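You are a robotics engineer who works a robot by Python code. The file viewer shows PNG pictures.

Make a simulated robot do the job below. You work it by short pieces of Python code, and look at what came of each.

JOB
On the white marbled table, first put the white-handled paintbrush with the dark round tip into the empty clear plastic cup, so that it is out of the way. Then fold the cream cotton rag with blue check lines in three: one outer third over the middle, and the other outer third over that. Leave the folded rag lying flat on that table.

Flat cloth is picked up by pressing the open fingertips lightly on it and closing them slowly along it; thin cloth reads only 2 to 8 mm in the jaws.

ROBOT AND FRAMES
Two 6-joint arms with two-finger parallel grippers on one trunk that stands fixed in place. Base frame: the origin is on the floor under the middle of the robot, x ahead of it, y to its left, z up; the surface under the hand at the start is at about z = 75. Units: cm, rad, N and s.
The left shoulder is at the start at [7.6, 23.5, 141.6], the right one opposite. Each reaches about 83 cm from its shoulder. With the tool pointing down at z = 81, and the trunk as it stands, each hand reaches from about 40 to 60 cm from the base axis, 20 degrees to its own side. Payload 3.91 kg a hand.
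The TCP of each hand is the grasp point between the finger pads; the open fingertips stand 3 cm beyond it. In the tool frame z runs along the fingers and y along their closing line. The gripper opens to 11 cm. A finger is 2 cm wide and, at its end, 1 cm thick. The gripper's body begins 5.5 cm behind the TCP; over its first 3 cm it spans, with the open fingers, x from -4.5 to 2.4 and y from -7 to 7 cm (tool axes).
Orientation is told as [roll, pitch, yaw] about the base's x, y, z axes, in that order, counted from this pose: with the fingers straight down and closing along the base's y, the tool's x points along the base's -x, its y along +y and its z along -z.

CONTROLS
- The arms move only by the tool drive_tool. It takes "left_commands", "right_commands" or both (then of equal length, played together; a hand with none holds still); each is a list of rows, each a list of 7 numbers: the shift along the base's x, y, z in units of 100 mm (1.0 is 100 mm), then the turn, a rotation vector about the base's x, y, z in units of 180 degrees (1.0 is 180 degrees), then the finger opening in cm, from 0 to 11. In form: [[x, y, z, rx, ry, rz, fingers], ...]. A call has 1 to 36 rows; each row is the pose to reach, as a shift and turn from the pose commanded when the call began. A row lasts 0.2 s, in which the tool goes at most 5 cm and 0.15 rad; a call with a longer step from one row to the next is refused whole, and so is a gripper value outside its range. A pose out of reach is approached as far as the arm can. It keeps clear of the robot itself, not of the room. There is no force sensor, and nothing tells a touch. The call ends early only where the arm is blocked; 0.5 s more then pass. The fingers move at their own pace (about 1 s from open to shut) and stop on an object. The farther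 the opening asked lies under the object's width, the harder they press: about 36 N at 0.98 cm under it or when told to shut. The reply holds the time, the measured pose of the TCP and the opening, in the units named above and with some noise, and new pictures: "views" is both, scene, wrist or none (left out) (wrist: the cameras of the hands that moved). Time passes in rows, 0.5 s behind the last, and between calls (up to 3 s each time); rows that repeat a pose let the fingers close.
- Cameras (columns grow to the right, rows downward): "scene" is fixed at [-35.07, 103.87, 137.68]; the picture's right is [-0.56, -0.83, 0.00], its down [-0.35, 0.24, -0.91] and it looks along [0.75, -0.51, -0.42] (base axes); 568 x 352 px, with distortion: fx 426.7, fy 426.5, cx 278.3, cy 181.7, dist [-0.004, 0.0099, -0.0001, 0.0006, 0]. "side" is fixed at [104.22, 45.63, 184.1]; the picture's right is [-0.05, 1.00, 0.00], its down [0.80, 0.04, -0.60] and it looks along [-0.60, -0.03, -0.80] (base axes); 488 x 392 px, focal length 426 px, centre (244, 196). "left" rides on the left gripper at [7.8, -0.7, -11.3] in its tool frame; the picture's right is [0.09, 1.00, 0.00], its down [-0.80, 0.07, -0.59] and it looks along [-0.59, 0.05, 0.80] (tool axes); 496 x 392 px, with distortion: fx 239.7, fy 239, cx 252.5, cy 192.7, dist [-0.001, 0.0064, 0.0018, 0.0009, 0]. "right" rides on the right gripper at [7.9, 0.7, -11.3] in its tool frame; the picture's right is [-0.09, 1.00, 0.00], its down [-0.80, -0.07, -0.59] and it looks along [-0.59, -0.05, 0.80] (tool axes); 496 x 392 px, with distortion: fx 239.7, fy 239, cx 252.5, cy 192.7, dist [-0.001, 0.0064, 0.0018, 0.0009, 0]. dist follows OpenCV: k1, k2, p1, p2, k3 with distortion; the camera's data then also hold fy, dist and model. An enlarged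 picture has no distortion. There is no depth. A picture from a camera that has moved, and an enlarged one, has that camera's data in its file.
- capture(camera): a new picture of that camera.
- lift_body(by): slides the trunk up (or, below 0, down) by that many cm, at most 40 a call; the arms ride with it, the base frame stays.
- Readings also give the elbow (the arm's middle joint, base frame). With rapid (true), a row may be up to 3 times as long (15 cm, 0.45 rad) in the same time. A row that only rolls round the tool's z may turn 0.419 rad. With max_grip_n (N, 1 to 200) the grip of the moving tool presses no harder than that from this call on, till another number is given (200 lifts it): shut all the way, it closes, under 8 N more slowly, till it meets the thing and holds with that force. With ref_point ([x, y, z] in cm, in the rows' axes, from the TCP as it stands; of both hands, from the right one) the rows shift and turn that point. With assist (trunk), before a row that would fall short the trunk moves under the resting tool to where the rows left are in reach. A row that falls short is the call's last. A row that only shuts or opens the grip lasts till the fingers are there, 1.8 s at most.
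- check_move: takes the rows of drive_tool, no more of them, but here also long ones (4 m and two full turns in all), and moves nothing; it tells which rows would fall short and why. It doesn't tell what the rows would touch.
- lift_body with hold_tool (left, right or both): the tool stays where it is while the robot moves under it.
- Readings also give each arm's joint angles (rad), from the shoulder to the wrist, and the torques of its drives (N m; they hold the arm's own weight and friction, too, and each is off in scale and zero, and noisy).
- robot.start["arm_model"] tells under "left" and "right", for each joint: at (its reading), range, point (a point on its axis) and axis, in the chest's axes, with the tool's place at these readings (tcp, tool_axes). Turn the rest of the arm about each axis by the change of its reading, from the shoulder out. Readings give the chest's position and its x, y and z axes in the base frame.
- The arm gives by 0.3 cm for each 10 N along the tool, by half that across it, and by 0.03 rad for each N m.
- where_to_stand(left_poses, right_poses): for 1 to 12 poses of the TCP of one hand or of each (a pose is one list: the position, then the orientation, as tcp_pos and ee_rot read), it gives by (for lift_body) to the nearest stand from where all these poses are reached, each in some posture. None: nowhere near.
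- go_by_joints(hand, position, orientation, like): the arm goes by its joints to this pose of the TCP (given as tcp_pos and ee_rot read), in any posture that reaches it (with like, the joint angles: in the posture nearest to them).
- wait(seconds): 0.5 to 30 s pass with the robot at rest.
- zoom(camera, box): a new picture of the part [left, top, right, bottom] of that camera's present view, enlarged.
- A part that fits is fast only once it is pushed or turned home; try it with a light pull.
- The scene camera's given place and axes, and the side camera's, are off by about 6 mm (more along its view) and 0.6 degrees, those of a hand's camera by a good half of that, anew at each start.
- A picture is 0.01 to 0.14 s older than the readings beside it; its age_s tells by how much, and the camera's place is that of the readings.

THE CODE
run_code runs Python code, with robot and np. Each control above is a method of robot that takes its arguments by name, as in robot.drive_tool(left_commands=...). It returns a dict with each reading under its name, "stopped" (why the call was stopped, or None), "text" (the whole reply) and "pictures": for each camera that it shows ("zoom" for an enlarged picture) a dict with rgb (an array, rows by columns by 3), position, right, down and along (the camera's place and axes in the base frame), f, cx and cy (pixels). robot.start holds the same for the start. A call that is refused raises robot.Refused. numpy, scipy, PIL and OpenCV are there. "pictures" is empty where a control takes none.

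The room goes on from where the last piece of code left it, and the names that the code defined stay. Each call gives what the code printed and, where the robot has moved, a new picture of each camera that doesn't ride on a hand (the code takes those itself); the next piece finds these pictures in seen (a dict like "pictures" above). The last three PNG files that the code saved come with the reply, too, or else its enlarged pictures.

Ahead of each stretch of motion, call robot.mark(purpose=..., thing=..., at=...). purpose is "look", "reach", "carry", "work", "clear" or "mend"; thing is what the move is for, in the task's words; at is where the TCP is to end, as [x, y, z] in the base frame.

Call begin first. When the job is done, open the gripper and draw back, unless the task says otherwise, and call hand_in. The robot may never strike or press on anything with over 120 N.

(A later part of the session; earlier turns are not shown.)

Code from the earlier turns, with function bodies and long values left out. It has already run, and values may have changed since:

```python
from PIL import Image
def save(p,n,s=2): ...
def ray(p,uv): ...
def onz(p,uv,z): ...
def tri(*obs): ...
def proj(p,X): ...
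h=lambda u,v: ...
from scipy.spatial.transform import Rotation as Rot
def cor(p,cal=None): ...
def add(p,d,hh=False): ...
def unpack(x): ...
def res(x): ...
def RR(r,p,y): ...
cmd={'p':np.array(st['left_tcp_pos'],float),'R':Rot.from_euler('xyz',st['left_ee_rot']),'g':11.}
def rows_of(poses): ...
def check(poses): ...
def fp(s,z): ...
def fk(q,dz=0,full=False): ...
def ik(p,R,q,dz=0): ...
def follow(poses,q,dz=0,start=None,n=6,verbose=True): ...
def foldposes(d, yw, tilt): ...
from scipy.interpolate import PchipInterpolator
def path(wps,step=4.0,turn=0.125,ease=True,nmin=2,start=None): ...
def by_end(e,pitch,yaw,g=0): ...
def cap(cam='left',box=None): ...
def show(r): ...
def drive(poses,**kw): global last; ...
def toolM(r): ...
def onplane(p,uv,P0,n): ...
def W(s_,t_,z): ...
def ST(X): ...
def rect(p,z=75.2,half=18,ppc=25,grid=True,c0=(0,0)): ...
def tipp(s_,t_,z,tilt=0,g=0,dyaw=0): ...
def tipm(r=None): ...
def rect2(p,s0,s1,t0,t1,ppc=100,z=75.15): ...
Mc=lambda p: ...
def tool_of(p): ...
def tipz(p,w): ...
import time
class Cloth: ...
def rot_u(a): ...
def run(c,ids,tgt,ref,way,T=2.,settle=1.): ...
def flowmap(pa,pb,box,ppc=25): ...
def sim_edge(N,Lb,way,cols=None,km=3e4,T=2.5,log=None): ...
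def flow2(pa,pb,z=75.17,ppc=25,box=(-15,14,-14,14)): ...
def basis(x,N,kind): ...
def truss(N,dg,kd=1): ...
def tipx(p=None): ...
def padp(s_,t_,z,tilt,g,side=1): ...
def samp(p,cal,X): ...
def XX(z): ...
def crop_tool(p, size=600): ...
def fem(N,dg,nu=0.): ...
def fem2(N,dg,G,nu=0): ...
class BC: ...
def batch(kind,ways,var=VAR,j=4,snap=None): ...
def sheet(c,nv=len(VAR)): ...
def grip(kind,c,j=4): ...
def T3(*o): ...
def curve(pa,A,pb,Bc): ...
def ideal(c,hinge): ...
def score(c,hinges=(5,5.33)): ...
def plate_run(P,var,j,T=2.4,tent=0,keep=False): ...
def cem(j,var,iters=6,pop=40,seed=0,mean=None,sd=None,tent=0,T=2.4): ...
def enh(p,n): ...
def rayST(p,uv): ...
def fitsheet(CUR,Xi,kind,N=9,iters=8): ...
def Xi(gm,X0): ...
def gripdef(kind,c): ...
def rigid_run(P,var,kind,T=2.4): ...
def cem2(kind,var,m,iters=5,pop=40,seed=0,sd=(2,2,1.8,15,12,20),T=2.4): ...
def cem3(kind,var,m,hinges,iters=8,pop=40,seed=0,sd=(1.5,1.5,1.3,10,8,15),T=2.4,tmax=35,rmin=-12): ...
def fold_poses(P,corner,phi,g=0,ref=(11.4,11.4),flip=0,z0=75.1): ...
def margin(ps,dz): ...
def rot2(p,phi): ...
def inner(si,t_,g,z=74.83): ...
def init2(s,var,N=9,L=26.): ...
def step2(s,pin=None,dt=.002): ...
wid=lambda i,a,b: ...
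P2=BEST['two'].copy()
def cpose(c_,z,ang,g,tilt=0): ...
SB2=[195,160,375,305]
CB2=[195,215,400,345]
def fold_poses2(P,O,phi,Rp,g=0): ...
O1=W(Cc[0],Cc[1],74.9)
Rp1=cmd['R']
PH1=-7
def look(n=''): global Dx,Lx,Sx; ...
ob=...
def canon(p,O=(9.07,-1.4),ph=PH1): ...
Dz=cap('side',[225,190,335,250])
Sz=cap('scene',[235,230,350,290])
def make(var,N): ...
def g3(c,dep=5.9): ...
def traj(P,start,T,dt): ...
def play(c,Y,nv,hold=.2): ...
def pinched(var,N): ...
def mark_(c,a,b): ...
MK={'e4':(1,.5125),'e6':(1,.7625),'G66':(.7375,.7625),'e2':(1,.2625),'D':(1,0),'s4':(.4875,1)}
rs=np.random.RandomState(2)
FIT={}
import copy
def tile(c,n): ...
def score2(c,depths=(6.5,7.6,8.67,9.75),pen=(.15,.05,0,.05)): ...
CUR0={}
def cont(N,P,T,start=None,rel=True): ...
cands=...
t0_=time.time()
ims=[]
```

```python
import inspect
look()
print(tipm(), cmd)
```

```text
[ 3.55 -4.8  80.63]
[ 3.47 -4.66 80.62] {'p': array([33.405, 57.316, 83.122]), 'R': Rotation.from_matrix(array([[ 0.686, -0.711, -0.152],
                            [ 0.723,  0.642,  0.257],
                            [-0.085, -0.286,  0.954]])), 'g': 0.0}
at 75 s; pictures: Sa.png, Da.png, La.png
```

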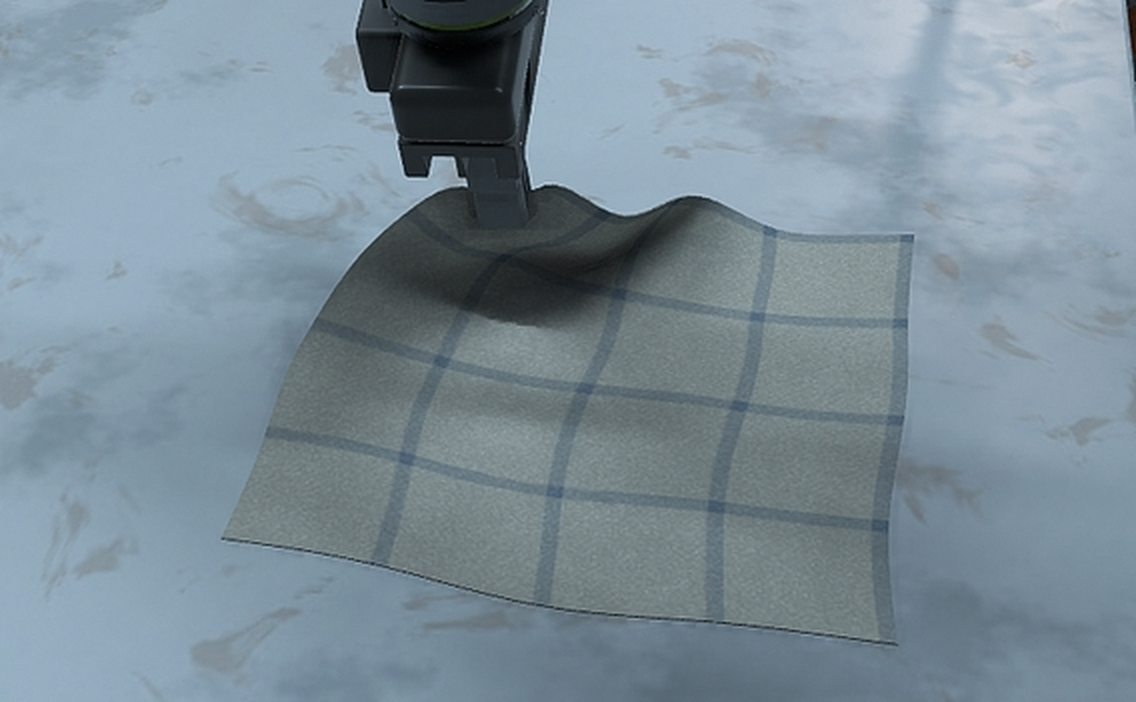

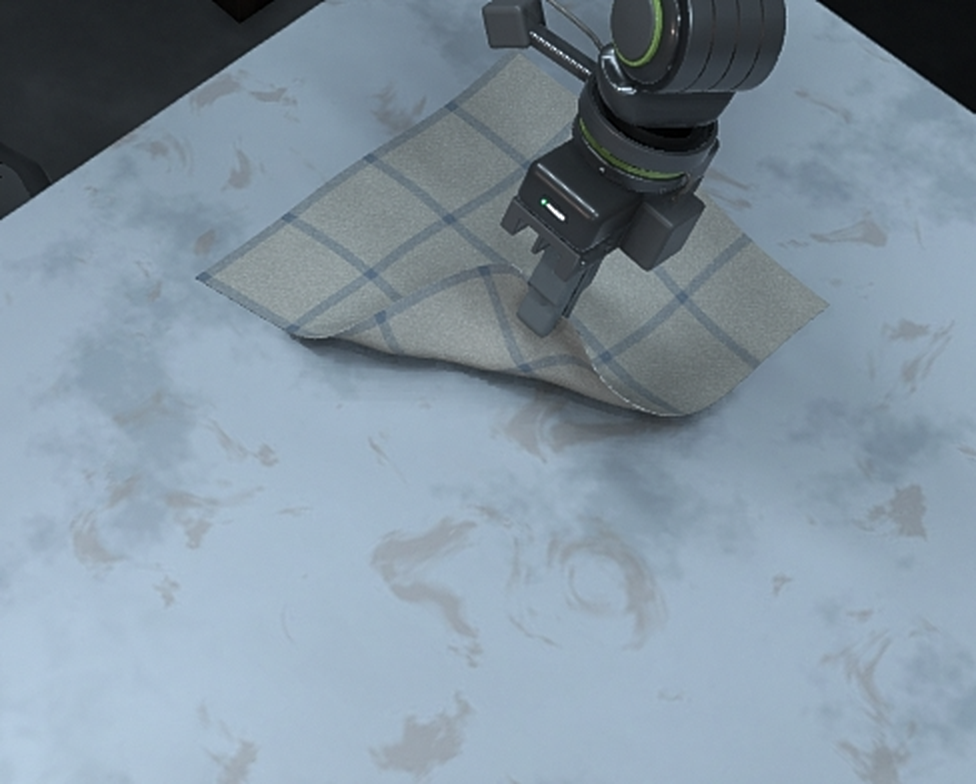

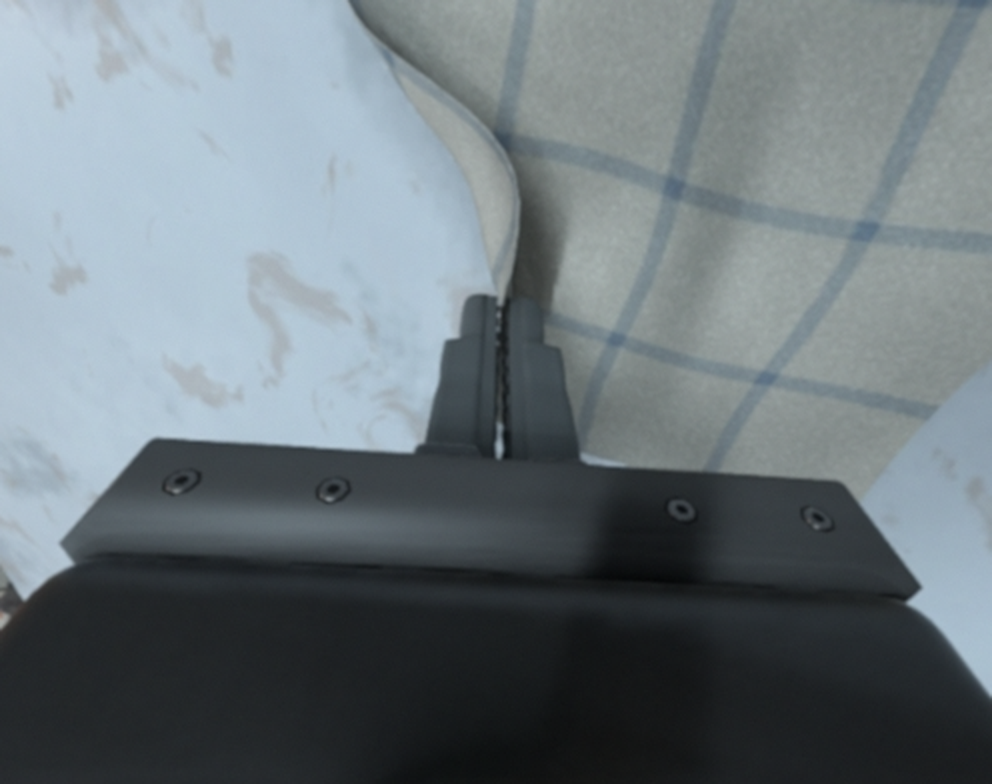

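```python
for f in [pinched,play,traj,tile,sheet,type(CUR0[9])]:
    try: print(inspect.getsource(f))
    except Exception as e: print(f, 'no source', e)
print(FIT)
print(P2)
print(CUR0.keys(), CUR0[9].x.shape, CUR0[13].x.shape)
print(O1,PH1,Rp1.as_euler('xyz',degrees=True))
import os;print(os.cpu_count())
```

```text
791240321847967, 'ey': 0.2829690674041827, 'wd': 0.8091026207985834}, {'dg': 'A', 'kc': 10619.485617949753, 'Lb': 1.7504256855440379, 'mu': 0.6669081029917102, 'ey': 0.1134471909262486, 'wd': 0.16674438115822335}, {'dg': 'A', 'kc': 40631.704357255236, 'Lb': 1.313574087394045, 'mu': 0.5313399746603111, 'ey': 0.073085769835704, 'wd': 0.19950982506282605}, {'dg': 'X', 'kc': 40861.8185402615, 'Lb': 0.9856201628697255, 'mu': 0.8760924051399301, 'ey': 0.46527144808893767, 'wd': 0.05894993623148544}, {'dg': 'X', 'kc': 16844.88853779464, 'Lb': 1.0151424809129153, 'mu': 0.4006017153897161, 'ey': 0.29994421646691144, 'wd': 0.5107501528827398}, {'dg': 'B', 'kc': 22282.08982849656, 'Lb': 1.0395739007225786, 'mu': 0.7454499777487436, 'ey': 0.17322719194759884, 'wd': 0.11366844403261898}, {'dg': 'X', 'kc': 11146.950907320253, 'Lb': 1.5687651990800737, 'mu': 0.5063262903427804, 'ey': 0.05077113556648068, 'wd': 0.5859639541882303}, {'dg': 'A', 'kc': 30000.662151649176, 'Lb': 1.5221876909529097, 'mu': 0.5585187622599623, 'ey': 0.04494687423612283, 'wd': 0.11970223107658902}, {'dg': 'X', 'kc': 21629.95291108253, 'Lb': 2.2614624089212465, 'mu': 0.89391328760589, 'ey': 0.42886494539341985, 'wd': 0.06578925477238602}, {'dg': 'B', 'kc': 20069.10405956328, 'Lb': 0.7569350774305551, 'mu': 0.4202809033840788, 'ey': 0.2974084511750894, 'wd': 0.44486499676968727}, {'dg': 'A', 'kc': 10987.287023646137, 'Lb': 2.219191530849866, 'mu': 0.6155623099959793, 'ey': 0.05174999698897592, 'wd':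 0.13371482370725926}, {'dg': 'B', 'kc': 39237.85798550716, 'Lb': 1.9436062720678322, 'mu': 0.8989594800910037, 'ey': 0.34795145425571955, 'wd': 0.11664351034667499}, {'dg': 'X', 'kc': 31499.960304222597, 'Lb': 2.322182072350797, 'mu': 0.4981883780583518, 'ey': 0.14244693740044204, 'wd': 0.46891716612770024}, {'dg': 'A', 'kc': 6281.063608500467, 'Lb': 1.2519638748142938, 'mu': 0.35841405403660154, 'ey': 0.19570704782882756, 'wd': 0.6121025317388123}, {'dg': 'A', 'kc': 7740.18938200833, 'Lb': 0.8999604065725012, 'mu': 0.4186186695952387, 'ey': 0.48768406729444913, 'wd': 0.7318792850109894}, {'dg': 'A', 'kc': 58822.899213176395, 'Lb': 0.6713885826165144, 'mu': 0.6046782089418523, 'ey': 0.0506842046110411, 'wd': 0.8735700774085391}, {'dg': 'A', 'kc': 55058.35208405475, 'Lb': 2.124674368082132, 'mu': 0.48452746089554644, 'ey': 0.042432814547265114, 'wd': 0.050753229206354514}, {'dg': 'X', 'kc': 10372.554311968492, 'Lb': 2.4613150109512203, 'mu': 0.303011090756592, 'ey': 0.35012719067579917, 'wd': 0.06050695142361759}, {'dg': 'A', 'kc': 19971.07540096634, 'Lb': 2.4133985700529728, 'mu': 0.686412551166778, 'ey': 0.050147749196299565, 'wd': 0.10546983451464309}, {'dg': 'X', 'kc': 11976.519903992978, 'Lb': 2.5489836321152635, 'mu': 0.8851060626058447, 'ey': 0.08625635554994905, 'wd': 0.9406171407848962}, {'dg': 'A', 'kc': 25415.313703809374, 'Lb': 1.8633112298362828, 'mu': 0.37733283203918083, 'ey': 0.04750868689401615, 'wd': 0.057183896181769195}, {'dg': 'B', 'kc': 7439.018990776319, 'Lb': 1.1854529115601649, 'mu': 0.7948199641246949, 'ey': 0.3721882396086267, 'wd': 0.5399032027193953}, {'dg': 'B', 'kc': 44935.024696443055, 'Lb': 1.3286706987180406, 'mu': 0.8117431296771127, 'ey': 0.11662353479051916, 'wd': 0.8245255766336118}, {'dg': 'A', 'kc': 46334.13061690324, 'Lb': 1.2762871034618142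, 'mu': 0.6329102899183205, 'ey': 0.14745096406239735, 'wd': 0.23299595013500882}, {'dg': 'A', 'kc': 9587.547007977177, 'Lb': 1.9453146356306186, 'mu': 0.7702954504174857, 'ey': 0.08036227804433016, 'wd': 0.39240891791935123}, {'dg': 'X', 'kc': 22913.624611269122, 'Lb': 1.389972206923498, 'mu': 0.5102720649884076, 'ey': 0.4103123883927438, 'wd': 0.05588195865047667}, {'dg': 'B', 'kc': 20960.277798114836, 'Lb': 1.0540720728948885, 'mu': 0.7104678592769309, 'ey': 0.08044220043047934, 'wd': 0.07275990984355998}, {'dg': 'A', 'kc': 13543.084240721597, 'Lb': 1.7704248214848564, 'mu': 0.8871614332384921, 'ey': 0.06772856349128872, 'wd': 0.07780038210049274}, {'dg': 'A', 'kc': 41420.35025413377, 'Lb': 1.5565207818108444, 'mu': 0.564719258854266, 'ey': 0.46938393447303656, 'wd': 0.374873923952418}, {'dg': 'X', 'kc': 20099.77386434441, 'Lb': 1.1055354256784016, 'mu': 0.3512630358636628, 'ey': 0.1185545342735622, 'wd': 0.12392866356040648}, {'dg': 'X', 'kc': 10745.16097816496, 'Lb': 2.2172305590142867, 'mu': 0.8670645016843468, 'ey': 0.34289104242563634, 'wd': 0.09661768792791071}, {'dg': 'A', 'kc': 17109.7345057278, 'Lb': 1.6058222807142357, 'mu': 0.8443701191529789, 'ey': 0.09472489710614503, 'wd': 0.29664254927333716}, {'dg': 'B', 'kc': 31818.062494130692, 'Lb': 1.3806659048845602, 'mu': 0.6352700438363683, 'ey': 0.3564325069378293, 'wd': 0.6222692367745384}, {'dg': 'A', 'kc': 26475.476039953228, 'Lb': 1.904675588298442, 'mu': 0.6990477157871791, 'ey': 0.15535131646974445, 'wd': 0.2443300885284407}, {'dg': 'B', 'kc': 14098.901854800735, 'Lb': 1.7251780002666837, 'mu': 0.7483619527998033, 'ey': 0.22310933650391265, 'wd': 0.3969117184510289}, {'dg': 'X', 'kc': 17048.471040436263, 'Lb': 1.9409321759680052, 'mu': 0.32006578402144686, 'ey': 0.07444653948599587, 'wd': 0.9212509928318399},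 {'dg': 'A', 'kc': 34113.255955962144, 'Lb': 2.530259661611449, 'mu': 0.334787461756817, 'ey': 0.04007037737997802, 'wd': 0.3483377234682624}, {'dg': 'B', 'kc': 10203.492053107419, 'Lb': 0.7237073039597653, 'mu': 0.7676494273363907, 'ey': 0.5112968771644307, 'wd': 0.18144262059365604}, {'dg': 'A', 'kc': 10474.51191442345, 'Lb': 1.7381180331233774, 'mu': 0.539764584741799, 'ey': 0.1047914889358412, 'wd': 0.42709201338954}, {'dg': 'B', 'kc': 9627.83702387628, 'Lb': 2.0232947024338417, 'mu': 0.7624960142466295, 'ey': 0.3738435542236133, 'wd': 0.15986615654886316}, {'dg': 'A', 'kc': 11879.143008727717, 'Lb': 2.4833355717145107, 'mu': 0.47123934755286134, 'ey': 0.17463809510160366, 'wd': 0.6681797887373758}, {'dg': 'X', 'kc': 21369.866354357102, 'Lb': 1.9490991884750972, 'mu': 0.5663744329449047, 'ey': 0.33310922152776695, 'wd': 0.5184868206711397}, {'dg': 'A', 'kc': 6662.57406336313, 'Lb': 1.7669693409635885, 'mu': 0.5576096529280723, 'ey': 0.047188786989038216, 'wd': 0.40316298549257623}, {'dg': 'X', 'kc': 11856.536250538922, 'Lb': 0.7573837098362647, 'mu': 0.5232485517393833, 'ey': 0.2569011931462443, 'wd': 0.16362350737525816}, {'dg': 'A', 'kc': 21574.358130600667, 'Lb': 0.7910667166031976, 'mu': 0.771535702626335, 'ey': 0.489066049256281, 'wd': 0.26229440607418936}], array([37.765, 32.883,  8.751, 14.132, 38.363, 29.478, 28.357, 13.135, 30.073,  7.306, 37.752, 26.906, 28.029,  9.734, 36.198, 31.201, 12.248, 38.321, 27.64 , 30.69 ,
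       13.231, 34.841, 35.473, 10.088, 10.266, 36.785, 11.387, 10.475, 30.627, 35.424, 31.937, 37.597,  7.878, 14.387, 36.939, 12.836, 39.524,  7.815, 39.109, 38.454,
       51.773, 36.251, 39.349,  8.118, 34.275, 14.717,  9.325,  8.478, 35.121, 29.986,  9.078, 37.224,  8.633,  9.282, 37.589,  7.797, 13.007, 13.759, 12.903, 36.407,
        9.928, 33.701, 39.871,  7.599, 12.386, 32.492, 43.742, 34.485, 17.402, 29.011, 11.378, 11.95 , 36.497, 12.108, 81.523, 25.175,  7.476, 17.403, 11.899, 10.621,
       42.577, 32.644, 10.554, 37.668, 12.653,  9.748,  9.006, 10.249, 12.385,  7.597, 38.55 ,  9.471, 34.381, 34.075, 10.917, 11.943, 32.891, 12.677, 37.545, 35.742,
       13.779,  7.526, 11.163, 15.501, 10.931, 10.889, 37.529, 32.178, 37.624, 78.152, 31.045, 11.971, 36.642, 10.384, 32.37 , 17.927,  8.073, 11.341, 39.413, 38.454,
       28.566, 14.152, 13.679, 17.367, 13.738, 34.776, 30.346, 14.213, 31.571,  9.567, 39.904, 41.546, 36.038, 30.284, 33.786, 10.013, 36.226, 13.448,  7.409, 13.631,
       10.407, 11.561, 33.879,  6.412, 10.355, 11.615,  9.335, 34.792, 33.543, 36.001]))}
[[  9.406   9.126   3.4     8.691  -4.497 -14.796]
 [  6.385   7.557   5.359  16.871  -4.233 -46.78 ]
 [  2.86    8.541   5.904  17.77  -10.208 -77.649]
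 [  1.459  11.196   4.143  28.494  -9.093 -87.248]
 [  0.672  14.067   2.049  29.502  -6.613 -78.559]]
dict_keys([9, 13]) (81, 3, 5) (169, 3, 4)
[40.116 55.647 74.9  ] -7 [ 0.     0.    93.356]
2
at 75 s; pictures: none, as the robot has not moved
```

```python
import time
def sc3(c): return score2(c,depths=(7.6,8.67,9.75),pen=(.15,0,.1))
rng=np.random.default_rng(5)
mu_=np.array([[1.5,6.5,7.5,18,-10,-70],[-3.5,7,7.5,26,-9,-87],[-4.8,11,5,29,-8,-83],[-3.2,14.5,2,30,-6,-79]],float)
sg_=np.array([[2,1.5,1.5,6,6,10],[2.5,2,1.5,6,6,10],[2,1.5,1.2,5,6,10],[1.2,1,.01,4,4,8]],float)
LO=np.array([-12,2,1.9,-10,-25,-110]);HI=np.array([12,18,12,38,15,-30])
hist=[]
def cem_it(n=40,N=9):
    global mu_,sg_
    P=np.clip(mu_+sg_*rng.standard_normal((n,)+mu_.shape),LO,HI);P[0]=mu_
    c=cont(N,P,2.4);e=sc3(c).reshape(n,-1);m=e.mean(1);o=np.argsort(m)[:max(5,n//6)]
    hist.append((P,e));print(N,'mean path',e[0].round(2),'best',e[o[0]].round(2),m[o].mean().round(2))
    mu_=P[o].mean(0);sg_=.6*sg_+.4*P[o].std(0)
t0=time.time()
cem_it();print(time.time()-t0)
while time.time()-t0<40: cem_it()
print(mu_.round(1));print(sg_.round(1))
```

```text
9 mean path [2.3  1.45 1.57 1.83 2.51] best [2.06 1.39 1.24 1.88 2.28] 1.88
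7.823353052139282
9 mean path [2.09 1.28 1.33 1.58 2.4 ] best [2.   1.23 1.5  1.5  2.26] 1.76
9 mean path [2.16 1.24 1.26 1.74 2.12] best [1.91 1.2  1.3  1.57 2.36] 1.7
9 mean path [2.   1.23 1.21 1.7  2.11] best [1.71 1.11 1.17 1.43 2.16] 1.64
9 mean path [1.99 1.15 1.18 1.51 2.03] best [1.99 1.15 1.18 1.51 2.03] 1.63
9 mean path [1.83 1.2  1.22 1.5  2.24] best [1.96 0.95 0.93 1.49 2.49] 1.6
9 mean path [1.91 1.   1.21 1.49 2.18] best [1.83 0.91 1.21 1.44 2.21] 1.53
[[  0.7   5.3   7.6  21.1  -6.7 -78.9]
 [ -6.1   5.1   7.2  28.4  -5.8 -83.8]
 [ -3.6  10.1   4.6  34.7 -10.8 -85.7]
 [ -2.   11.9   2.   31.3  -8.  -70.1]]
[[1.5 0.5 0.5 3.  2.9 4.8]
 [0.8 0.9 0.9 2.4 4.4 6.6]
 [0.8 0.4 0.4 2.4 3.6 6.5]
 [0.5 0.4 0.  1.8 1.6 2.8]]
at 75 s; pictures: none, as the robot has not moved
```

```python
t0=time.time()
sg_=np.maximum(sg_,np.array([.8,.7,.6,3,3,5]));sg_[-1,2]=.01
while time.time()-t0<45: cem_it()
print(mu_.round(1))
Pm=mu_.copy()
Pq=np.array([Pm,[[1,6,8,18,-10,-70],[-5,6,8,28,-9,-87],[-6,11,5,29,-8,-83],[-4,15,2,30,-6,-79]]],float)
c9=cont(9,Pq,2.4);c13=cont(13,Pq,2.4)
print(sc3(c9).reshape(2,-1).round(2),sc3(c13).reshape(2,-1).round(2))
Image.fromarray(np.hstack([sheet(c9,5),sheet(c13,4)])).save('simA.png')
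```

```text
9 mean path [1.89 0.96 1.19 1.5  2.25] best [2.26 0.84 0.82 1.49 2.35] 1.58
9 mean path [1.93 0.91 1.23 1.47 2.17] best [1.89 0.84 1.22 1.38 2.28] 1.53
9 mean path [2.18 0.91 1.23 1.43 2.16] best [1.82 0.94 1.21 1.47 1.98] 1.51
9 mean path [1.89 0.88 0.91 1.52 2.24] best [1.9  0.92 0.96 1.4  2.17] 1.49
9 mean path [1.91 0.84 1.18 1.43 2.24] best [1.84 0.8  0.83 1.34 2.26] 1.46
9 mean path [1.85 0.84 1.16 1.48 2.24] best [1.8  0.91 0.85 1.56 2.21] 1.48
9 mean path [1.84 0.91 0.89 1.4  2.25] best [1.9  0.85 0.84 1.39 2.25] 1.47
9 mean path [1.82 0.89 0.88 1.29 2.25] best [1.82 0.89 0.88 1.29 2.25] 1.46
[[ -0.9   5.4   8.1  20.7  -7.  -79.9]
 [ -6.4   5.8   6.6  28.1  -5.7 -86.7]
 [ -3.5  10.1   4.3  35.1 -13.  -88.8]
 [ -2.3  11.    2.   34.8  -9.4 -60.8]]
[[1.83 0.88 0.84 1.3  2.23]
 [2.68 1.64 1.79 1.89 3.13]] [[2.27 1.47 1.42 1.26]
 [3.54 3.59 3.29 2.09]]
at 75 s; pictures: simA.png
```

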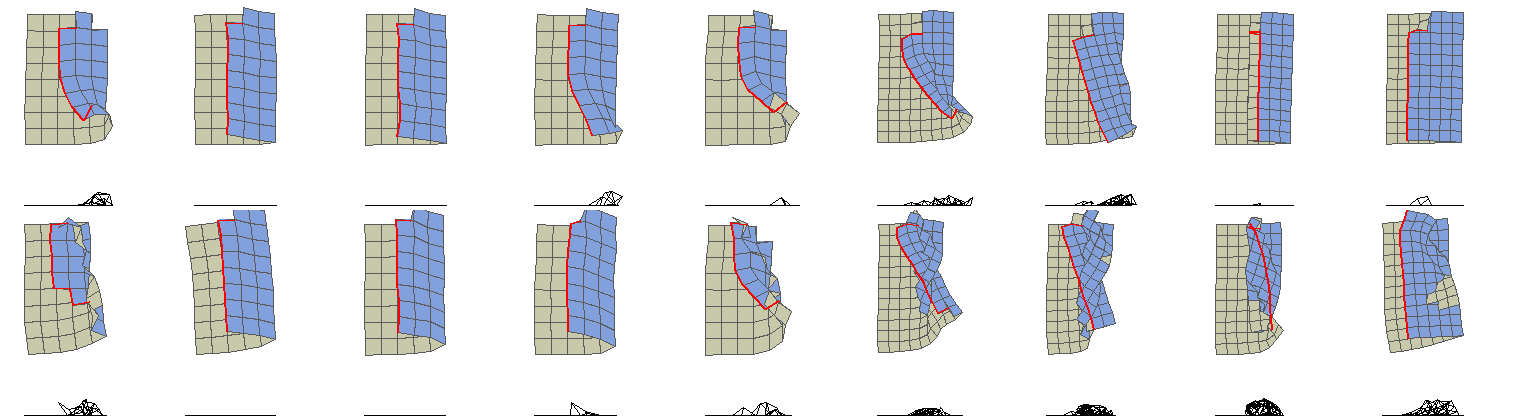

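```python
Pn=np.array([[0.2,5.6,7.7,20.7,-7,-76],[-4.0,5.6,7.2,26,-6,-85],[-2.5,10.1,4.6,33,-10,-88],[0.5,12,2.1,33,-8,-70]])
FP2=fold_poses2(Pn,O1,PH1,Rp1,g=0)
for p in FP2: print(p[0].round(1),p[1].as_euler('xyz',degrees=True).round(1))
r=check(path(FP2,step=2.0,turn=.135))
```

```text
[27.6 60.6 85.4] [-21.6  -2.9  19.2]
[24.5 63.7 84.8] [-24.9  -9.9  11.9]
[28.6 66.2 82. ] [-32.5 -11.7  11.7]
[32.  65.3 79.5] [-33.7  -3.6  26.8]
every row is in reach
at 75 s; pictures: scene, side
```

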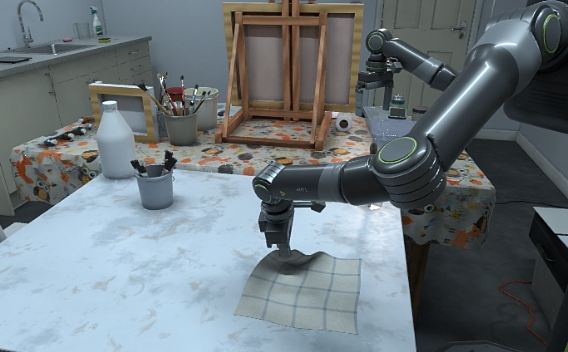

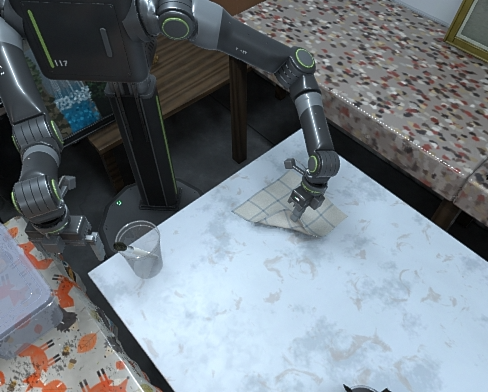

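```python
robot.mark(purpose="work",thing="cream cotton rag, fold the first outer third over the middle",at=[float(x) for x in FP2[-1][0].round(1)])
drive(path(FP2[:2],step=2.0,turn=.135))
look()
```

```text
stopped None t 77.2 tcp [24.18, 63.86, 84.98] rot [-24.6 -10.1  11.9] w 0.19 
 cmd [24.48 63.74 84.78] [-24.9  -9.9  11.9] q [-0.466, 1.19, 0.0, 1.169, 1.965, -1.08, -0.668] tq [1.01, 16.33, -0.83, 1.52, 0.25, -0.23, -0.04] chest [0.39, 0.41, 129.2]
[-7.09 -5.37 82.29]
at 77 s; pictures: scene, side, Sa.png, Da.png, La.png
```

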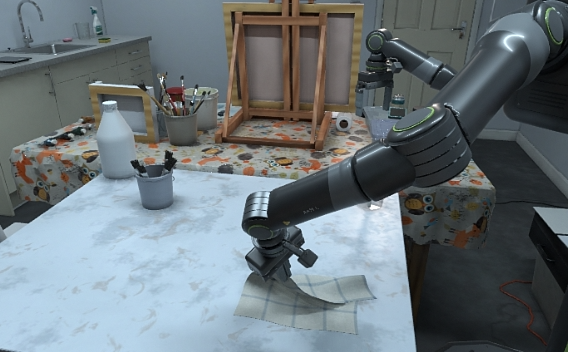

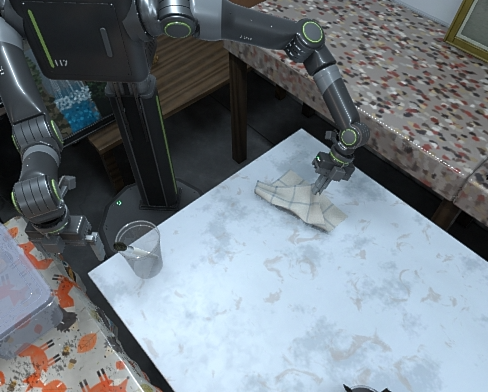

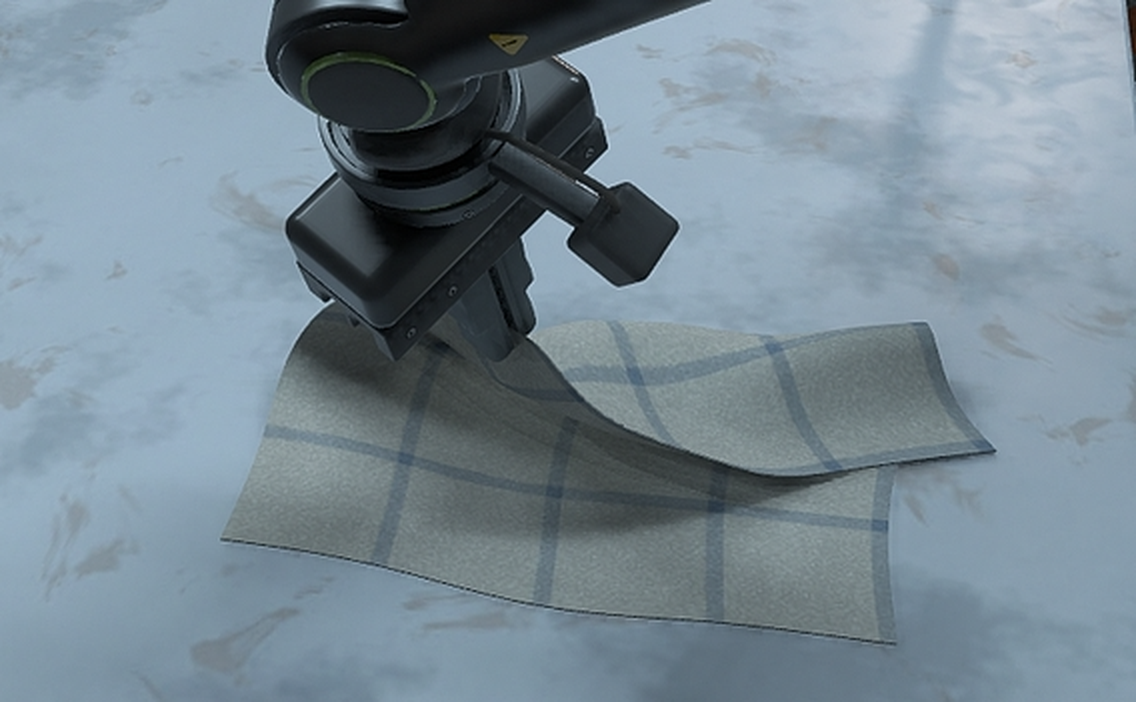

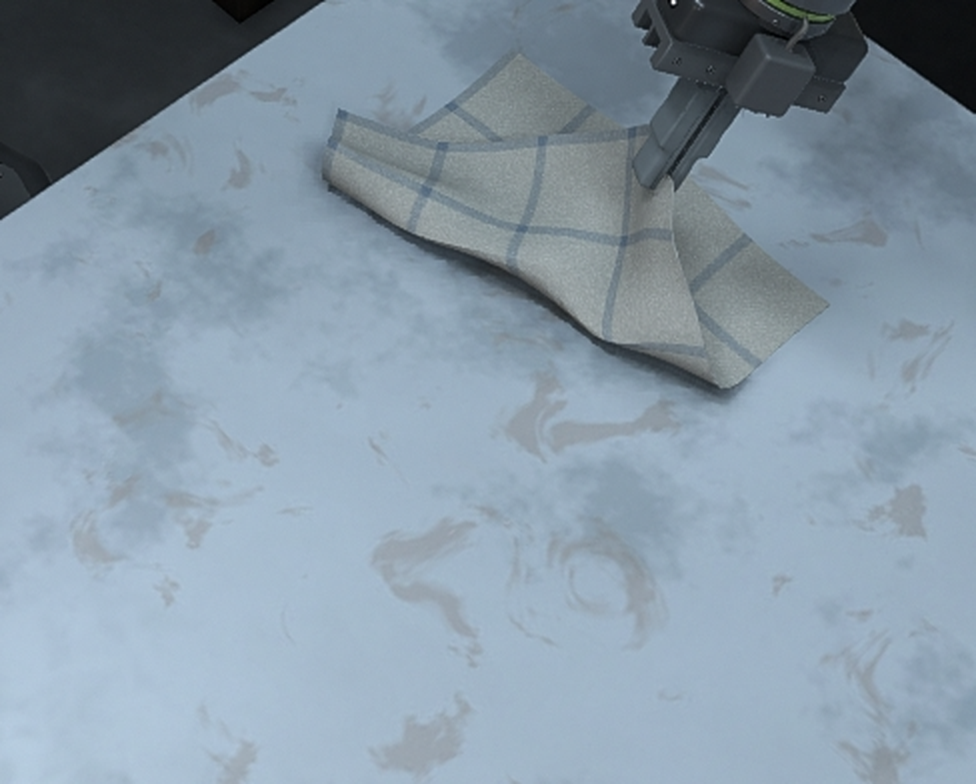

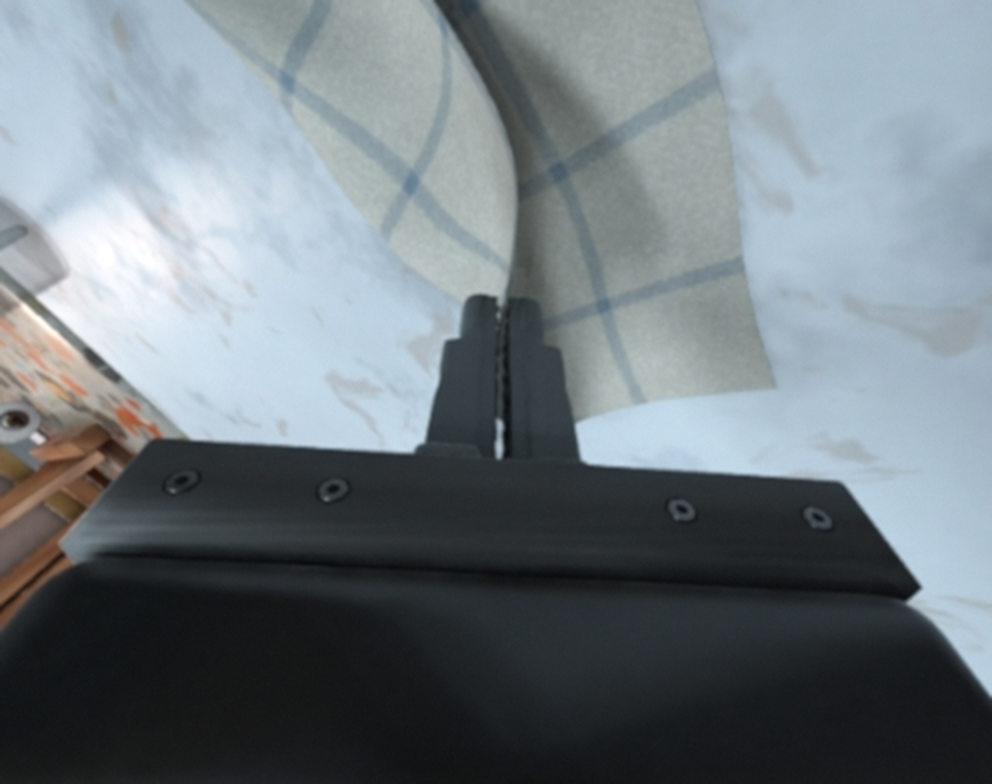

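```python
pts={'D':((995,451),(339,109)),'hem b1':((833,467),(443,146)),'x(.7375,0)':((921,327),(334,148)),'x(.7375,b1)':((770,344),(428,191)),'x(.7375,b2)':((636,376),(523,229)),'A':((896,643),(520,51)),'B':((222,539),(829,305))}
for k,(a,b) in pts.items(): print(k,T3((Sx,a),(Dx,b)))
print(T3((Dx,(428,191)),(Lx,(286,80))),T3((Dx,(523,229)),(Lx,(412,185))))
print(tipm())
Image.fromarray(rect(Dx,75.2,20,22,c0=(0,-9))).save('R1.png')
```

```text
D (array([ -4.13, -25.25,  75.3 ]), [0.0, 0.0])
hem b1 (array([ -6.  , -18.58,  75.51]), [0.01, 0.01])
x(.7375,0) (array([  0.06, -22.26,  78.04]), [0.14, 0.14])
x(.7375,b1) (array([ -1.3 , -16.06,  77.81]), [0.01, 0.01])
x(.7375,b2) (array([ -3.2 , -10.51,  77.22]), [0.04, 0.04])
A (array([-15.26, -20.15,  75.29]), [0.26, 0.26])
B (array([-11.98,   5.21,  75.14]), [0.01, 0.01])
(array([ -1.31, -16.15,  77.84]), [0.11, 0.11]) (array([ -3.09, -10.44,  77.39]), [0.05, 0.05])
[-7.41 -5.17 82.3 ]
at 77 s; pictures: R1.png
```

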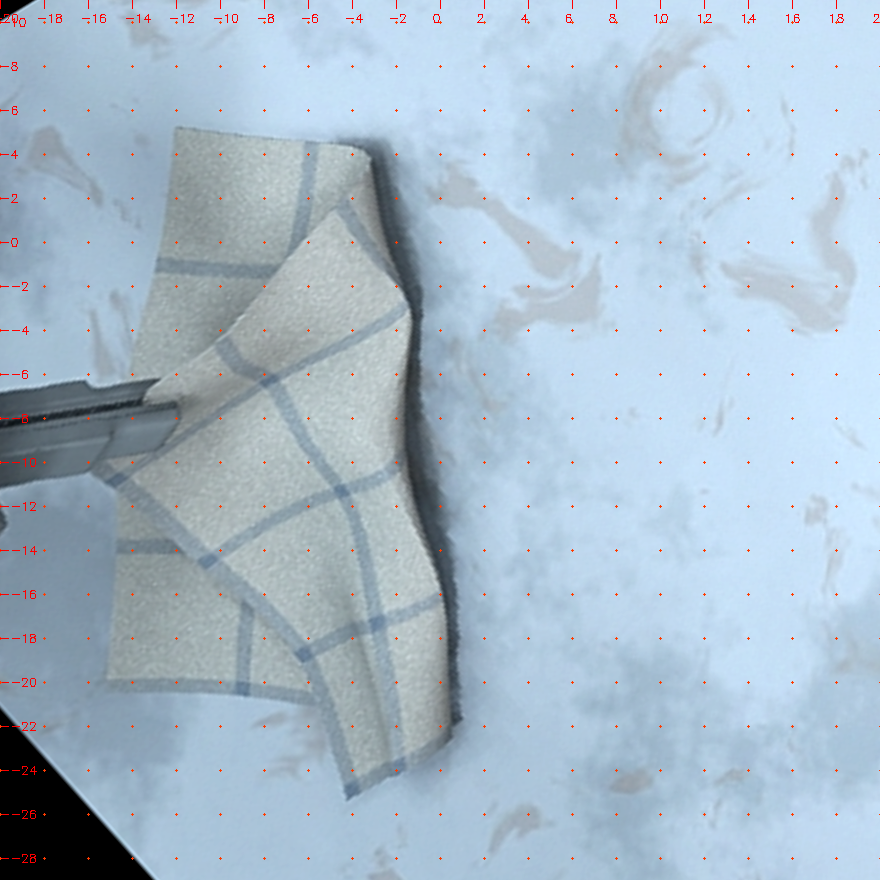

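```python
Pn=np.array([[-1.8,9.6,5.2,30,-10,-88],[1.2,11.2,3.4,33,-13,-87],[2.6,11.5,2.5,35,-15,-85]])
FP3=fold_poses2(Pn,O1,PH1,Rp1,g=0)
for p in FP3: print(p[0].round(1),p[1].as_euler('xyz',degrees=True).round(1),ST(p[0]+p[1].apply([0,0,-3])).round(2))
pp=path(FP3,step=1.6,turn=.135)
r=check(pp)
if 'every row is in reach' in r['text']:
    robot.mark(purpose="work",thing="cream cotton rag, fold the first outer third over the middle",at=[float(x) for x in FP3[-1][0].round(1)])
    drive(pp);look()
```

```text
[28.9 65.2 82.7] [-30.  -10.1  10.7] [-4.43 -1.39 80.1 ]
[32.1 64.4 80.8] [-34.3  -8.6  12.9] [-1.25 -0.17 78.3 ]
[33.3 63.7 79.8] [-37.2  -6.7  15.4] [ 0.17 -0.04 77.4 ]
every row is in reach
stopped None t 79.6 tcp [33.06, 63.67, 79.87] rot [-37.3  -6.7  15.6] w 0.19 
 cmd [33.29 63.68 79.77] [-37.2  -6.7  15.4] q [0.243, 0.942, 0.0, 0.279, 1.651, -1.497, -0.963] tq [9.68, 18.52, -0.96, 3.16, 0.31, -0.42, -0.08] chest [0.39, 0.4, 129.2]
[ 0.1  -0.29 77.51]
at 80 s; pictures: scene, side, Sa.png, Da.png, La.png
```

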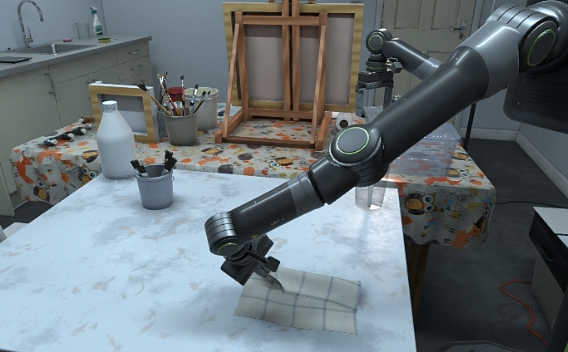

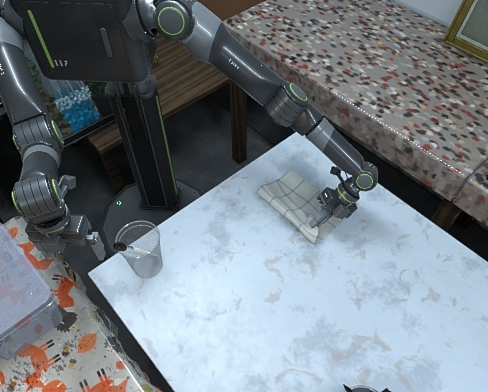

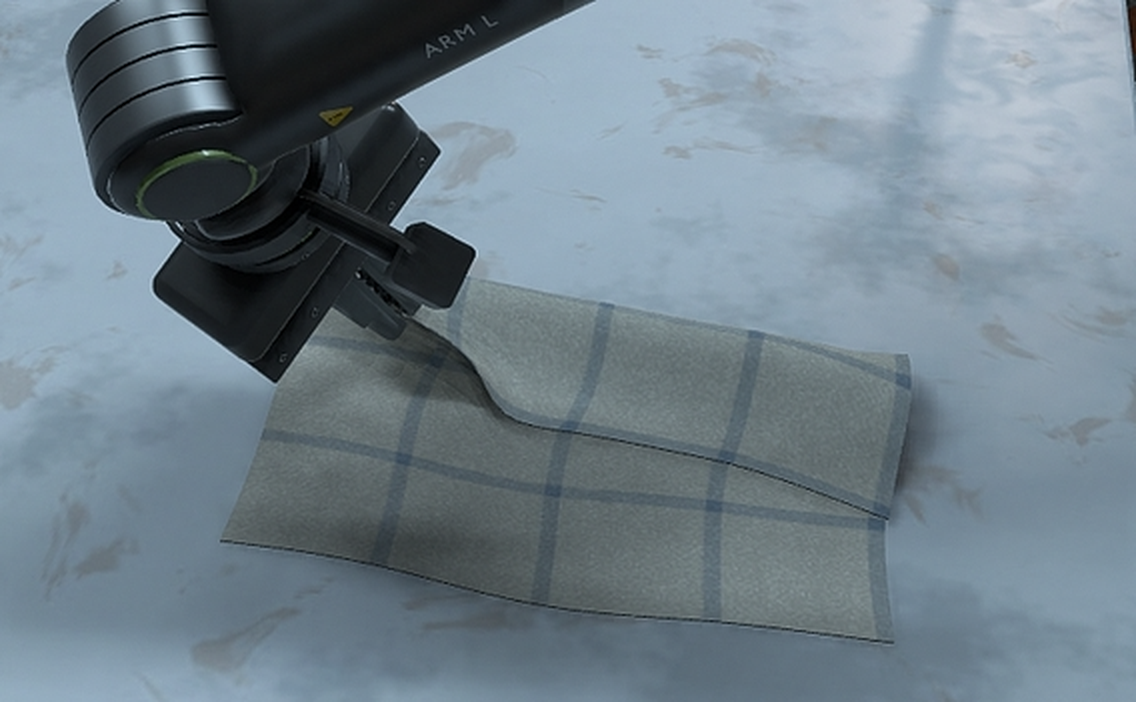

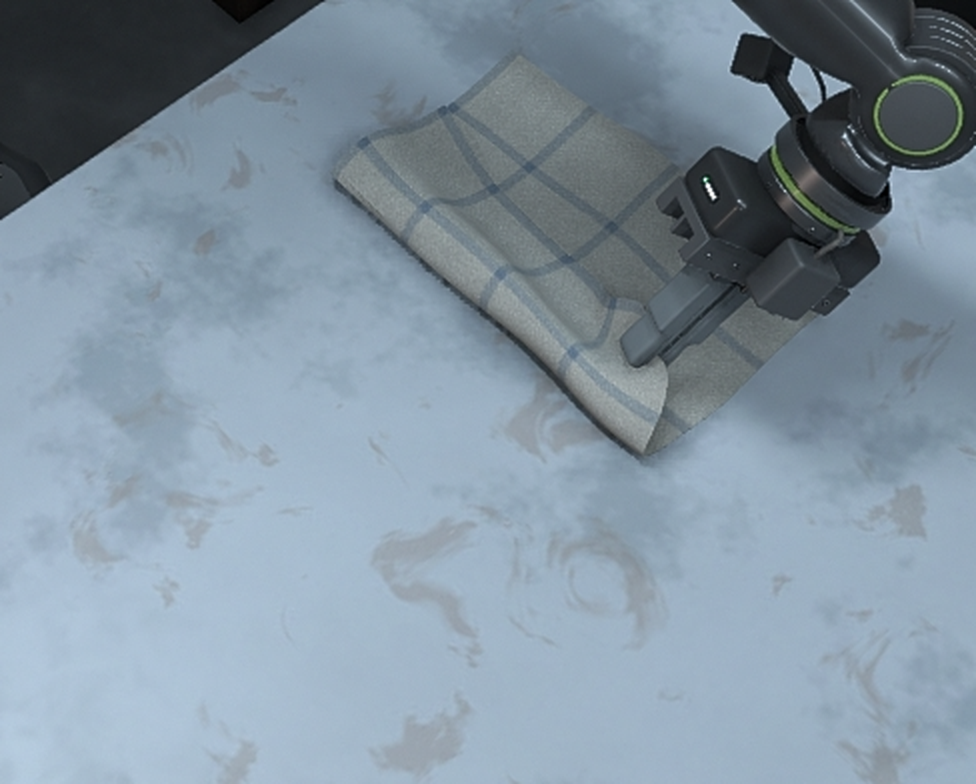

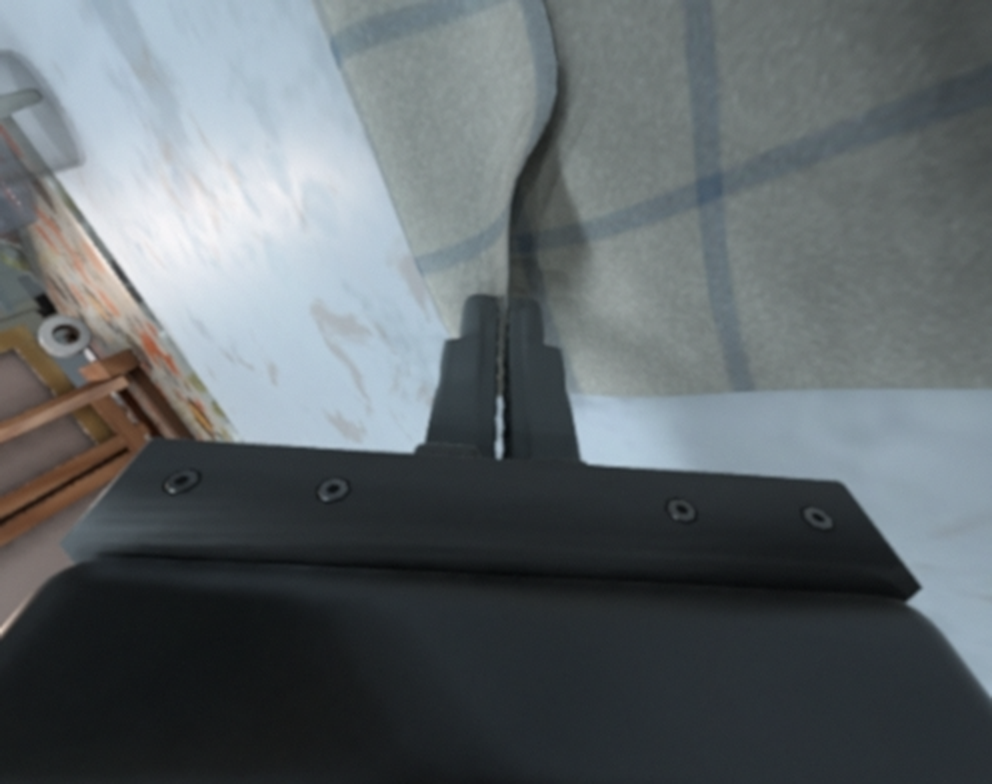

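```python
pts={'D':((889,519),(441,107)),'hem b1':((728,458),(494,189)),'hem b2':((568,426),(570,260)),'x(.7375,0)':((903,380),(363,144)),'x(.7375,b1)':((756,336),(426,207)),'x(.7375,b2)':((608,305),(501,273)),'A':((893,642),(518,52)),'base x(.2375,b1)':((714,505),(530,166)),'base x(.2375,b2)':((553,490),(611,228))}
for k,(a,b) in pts.items(): print(k,T3((Sx,a),(Dx,b)))
print(tipm())
Image.fromarray(rect(Dx,75.3,20,22,c0=(0,-9))).save('R1.png')
Image.fromarray(rect(Sx,75.3,20,22,c0=(0,-9))).save('R2.png')
```

```text
D (array([ -8.47, -20.69,  75.22]), [0.03, 0.03])
hem b1 (array([ -5.63, -14.37,  75.3 ]), [0.04, 0.04])
hem b2 (array([-4.42, -7.79, 75.41]), [0.05, 0.05])
x(.7375,0) (array([ -2.01, -21.58,  76.92]), [0.0, 0.0])
x(.7375,b1) (array([ -0.48, -15.51,  77.55]), [0.0, 0.0])
x(.7375,b2) (array([ 0.53, -9.22, 77.94]), [0.02, 0.02])
A (array([-15.14, -20.13,  75.25]), [0.18, 0.18])
base x(.2375,b1) (array([ -8.43, -13.8 ,  75.3 ]), [0.01, 0.01])
base x(.2375,b2) (array([-8.03, -7.43, 75.18]), [0.0, 0.0])
[ 0.01 -0.19 77.5 ]
at 80 s; pictures: R1.png, R2.png
```

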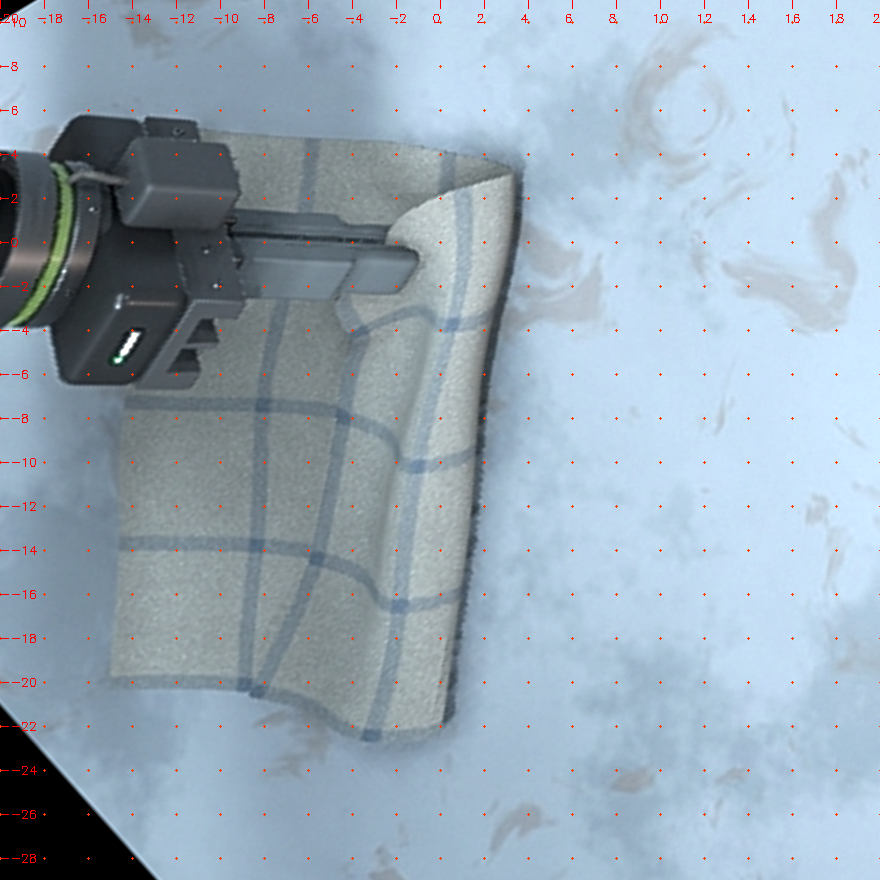

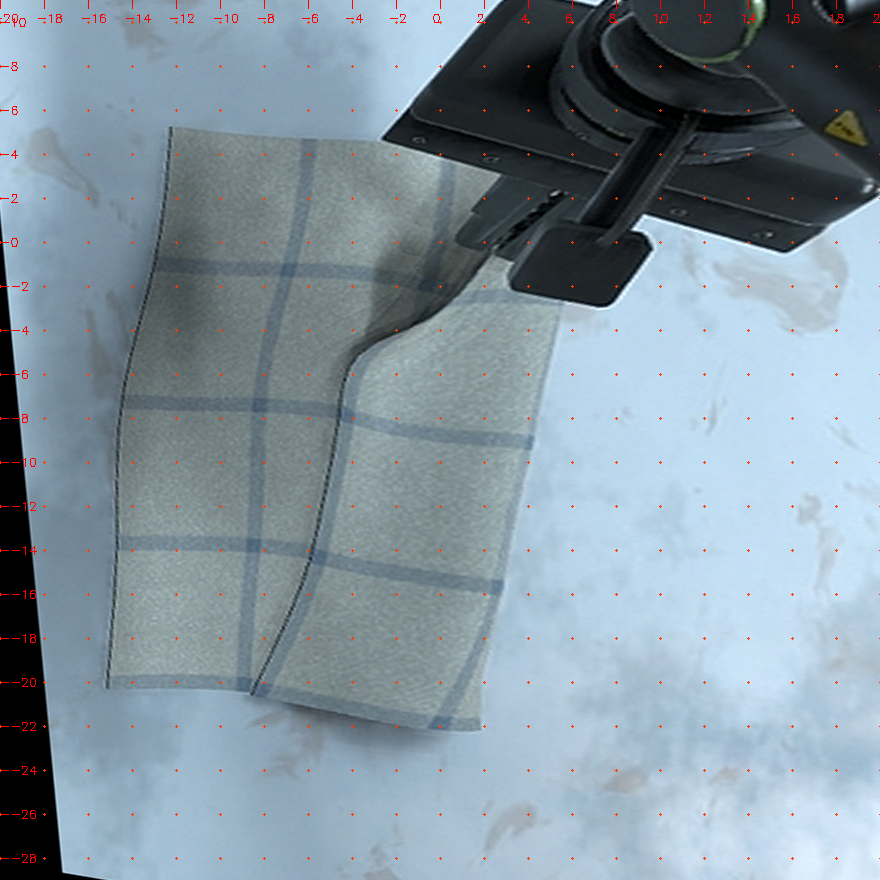

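```python
print(CB2,SB2)
def boxof(cam,X,half):
    p=robot.capture(camera=cam)['pictures'][cam];uv=proj(cor(p) if False else p,np.array([X]));x,y=float(uv[0][0]),float(uv[1][0])
    return [int(x-half*1.3),int(y-half),int(x+half*1.3),int(y+half)]
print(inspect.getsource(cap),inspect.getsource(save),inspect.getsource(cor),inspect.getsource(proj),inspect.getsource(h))
Z1=cap('side',boxof('side',W(-3,-17,76),26));save(Z1,'Z1.png')
Z2=cap('side',boxof('side',W(0,-2,76),26));save(Z2,'Z2.png')
Z3=cap('scene',boxof('scene',W(-3,-17,76),28));save(Z3,'Z3.png')
```

```text
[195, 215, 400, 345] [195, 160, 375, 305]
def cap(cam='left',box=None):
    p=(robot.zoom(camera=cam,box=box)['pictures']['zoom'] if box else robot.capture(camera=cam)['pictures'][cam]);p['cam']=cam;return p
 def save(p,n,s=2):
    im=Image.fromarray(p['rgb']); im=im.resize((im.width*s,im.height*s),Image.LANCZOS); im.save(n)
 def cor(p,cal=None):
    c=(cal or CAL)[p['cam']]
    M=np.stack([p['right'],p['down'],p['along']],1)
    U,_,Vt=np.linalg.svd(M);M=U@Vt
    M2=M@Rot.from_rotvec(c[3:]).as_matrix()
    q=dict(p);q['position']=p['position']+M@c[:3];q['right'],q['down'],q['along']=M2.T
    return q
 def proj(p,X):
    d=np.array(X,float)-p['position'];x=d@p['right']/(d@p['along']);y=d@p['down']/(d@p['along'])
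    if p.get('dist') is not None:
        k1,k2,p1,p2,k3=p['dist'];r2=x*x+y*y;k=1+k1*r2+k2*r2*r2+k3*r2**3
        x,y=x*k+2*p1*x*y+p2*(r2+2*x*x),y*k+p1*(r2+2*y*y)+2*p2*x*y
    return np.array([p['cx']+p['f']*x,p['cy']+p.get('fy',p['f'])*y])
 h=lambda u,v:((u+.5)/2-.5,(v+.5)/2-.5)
at 80 s; pictures: Z1.png, Z2.png, Z3.png
```

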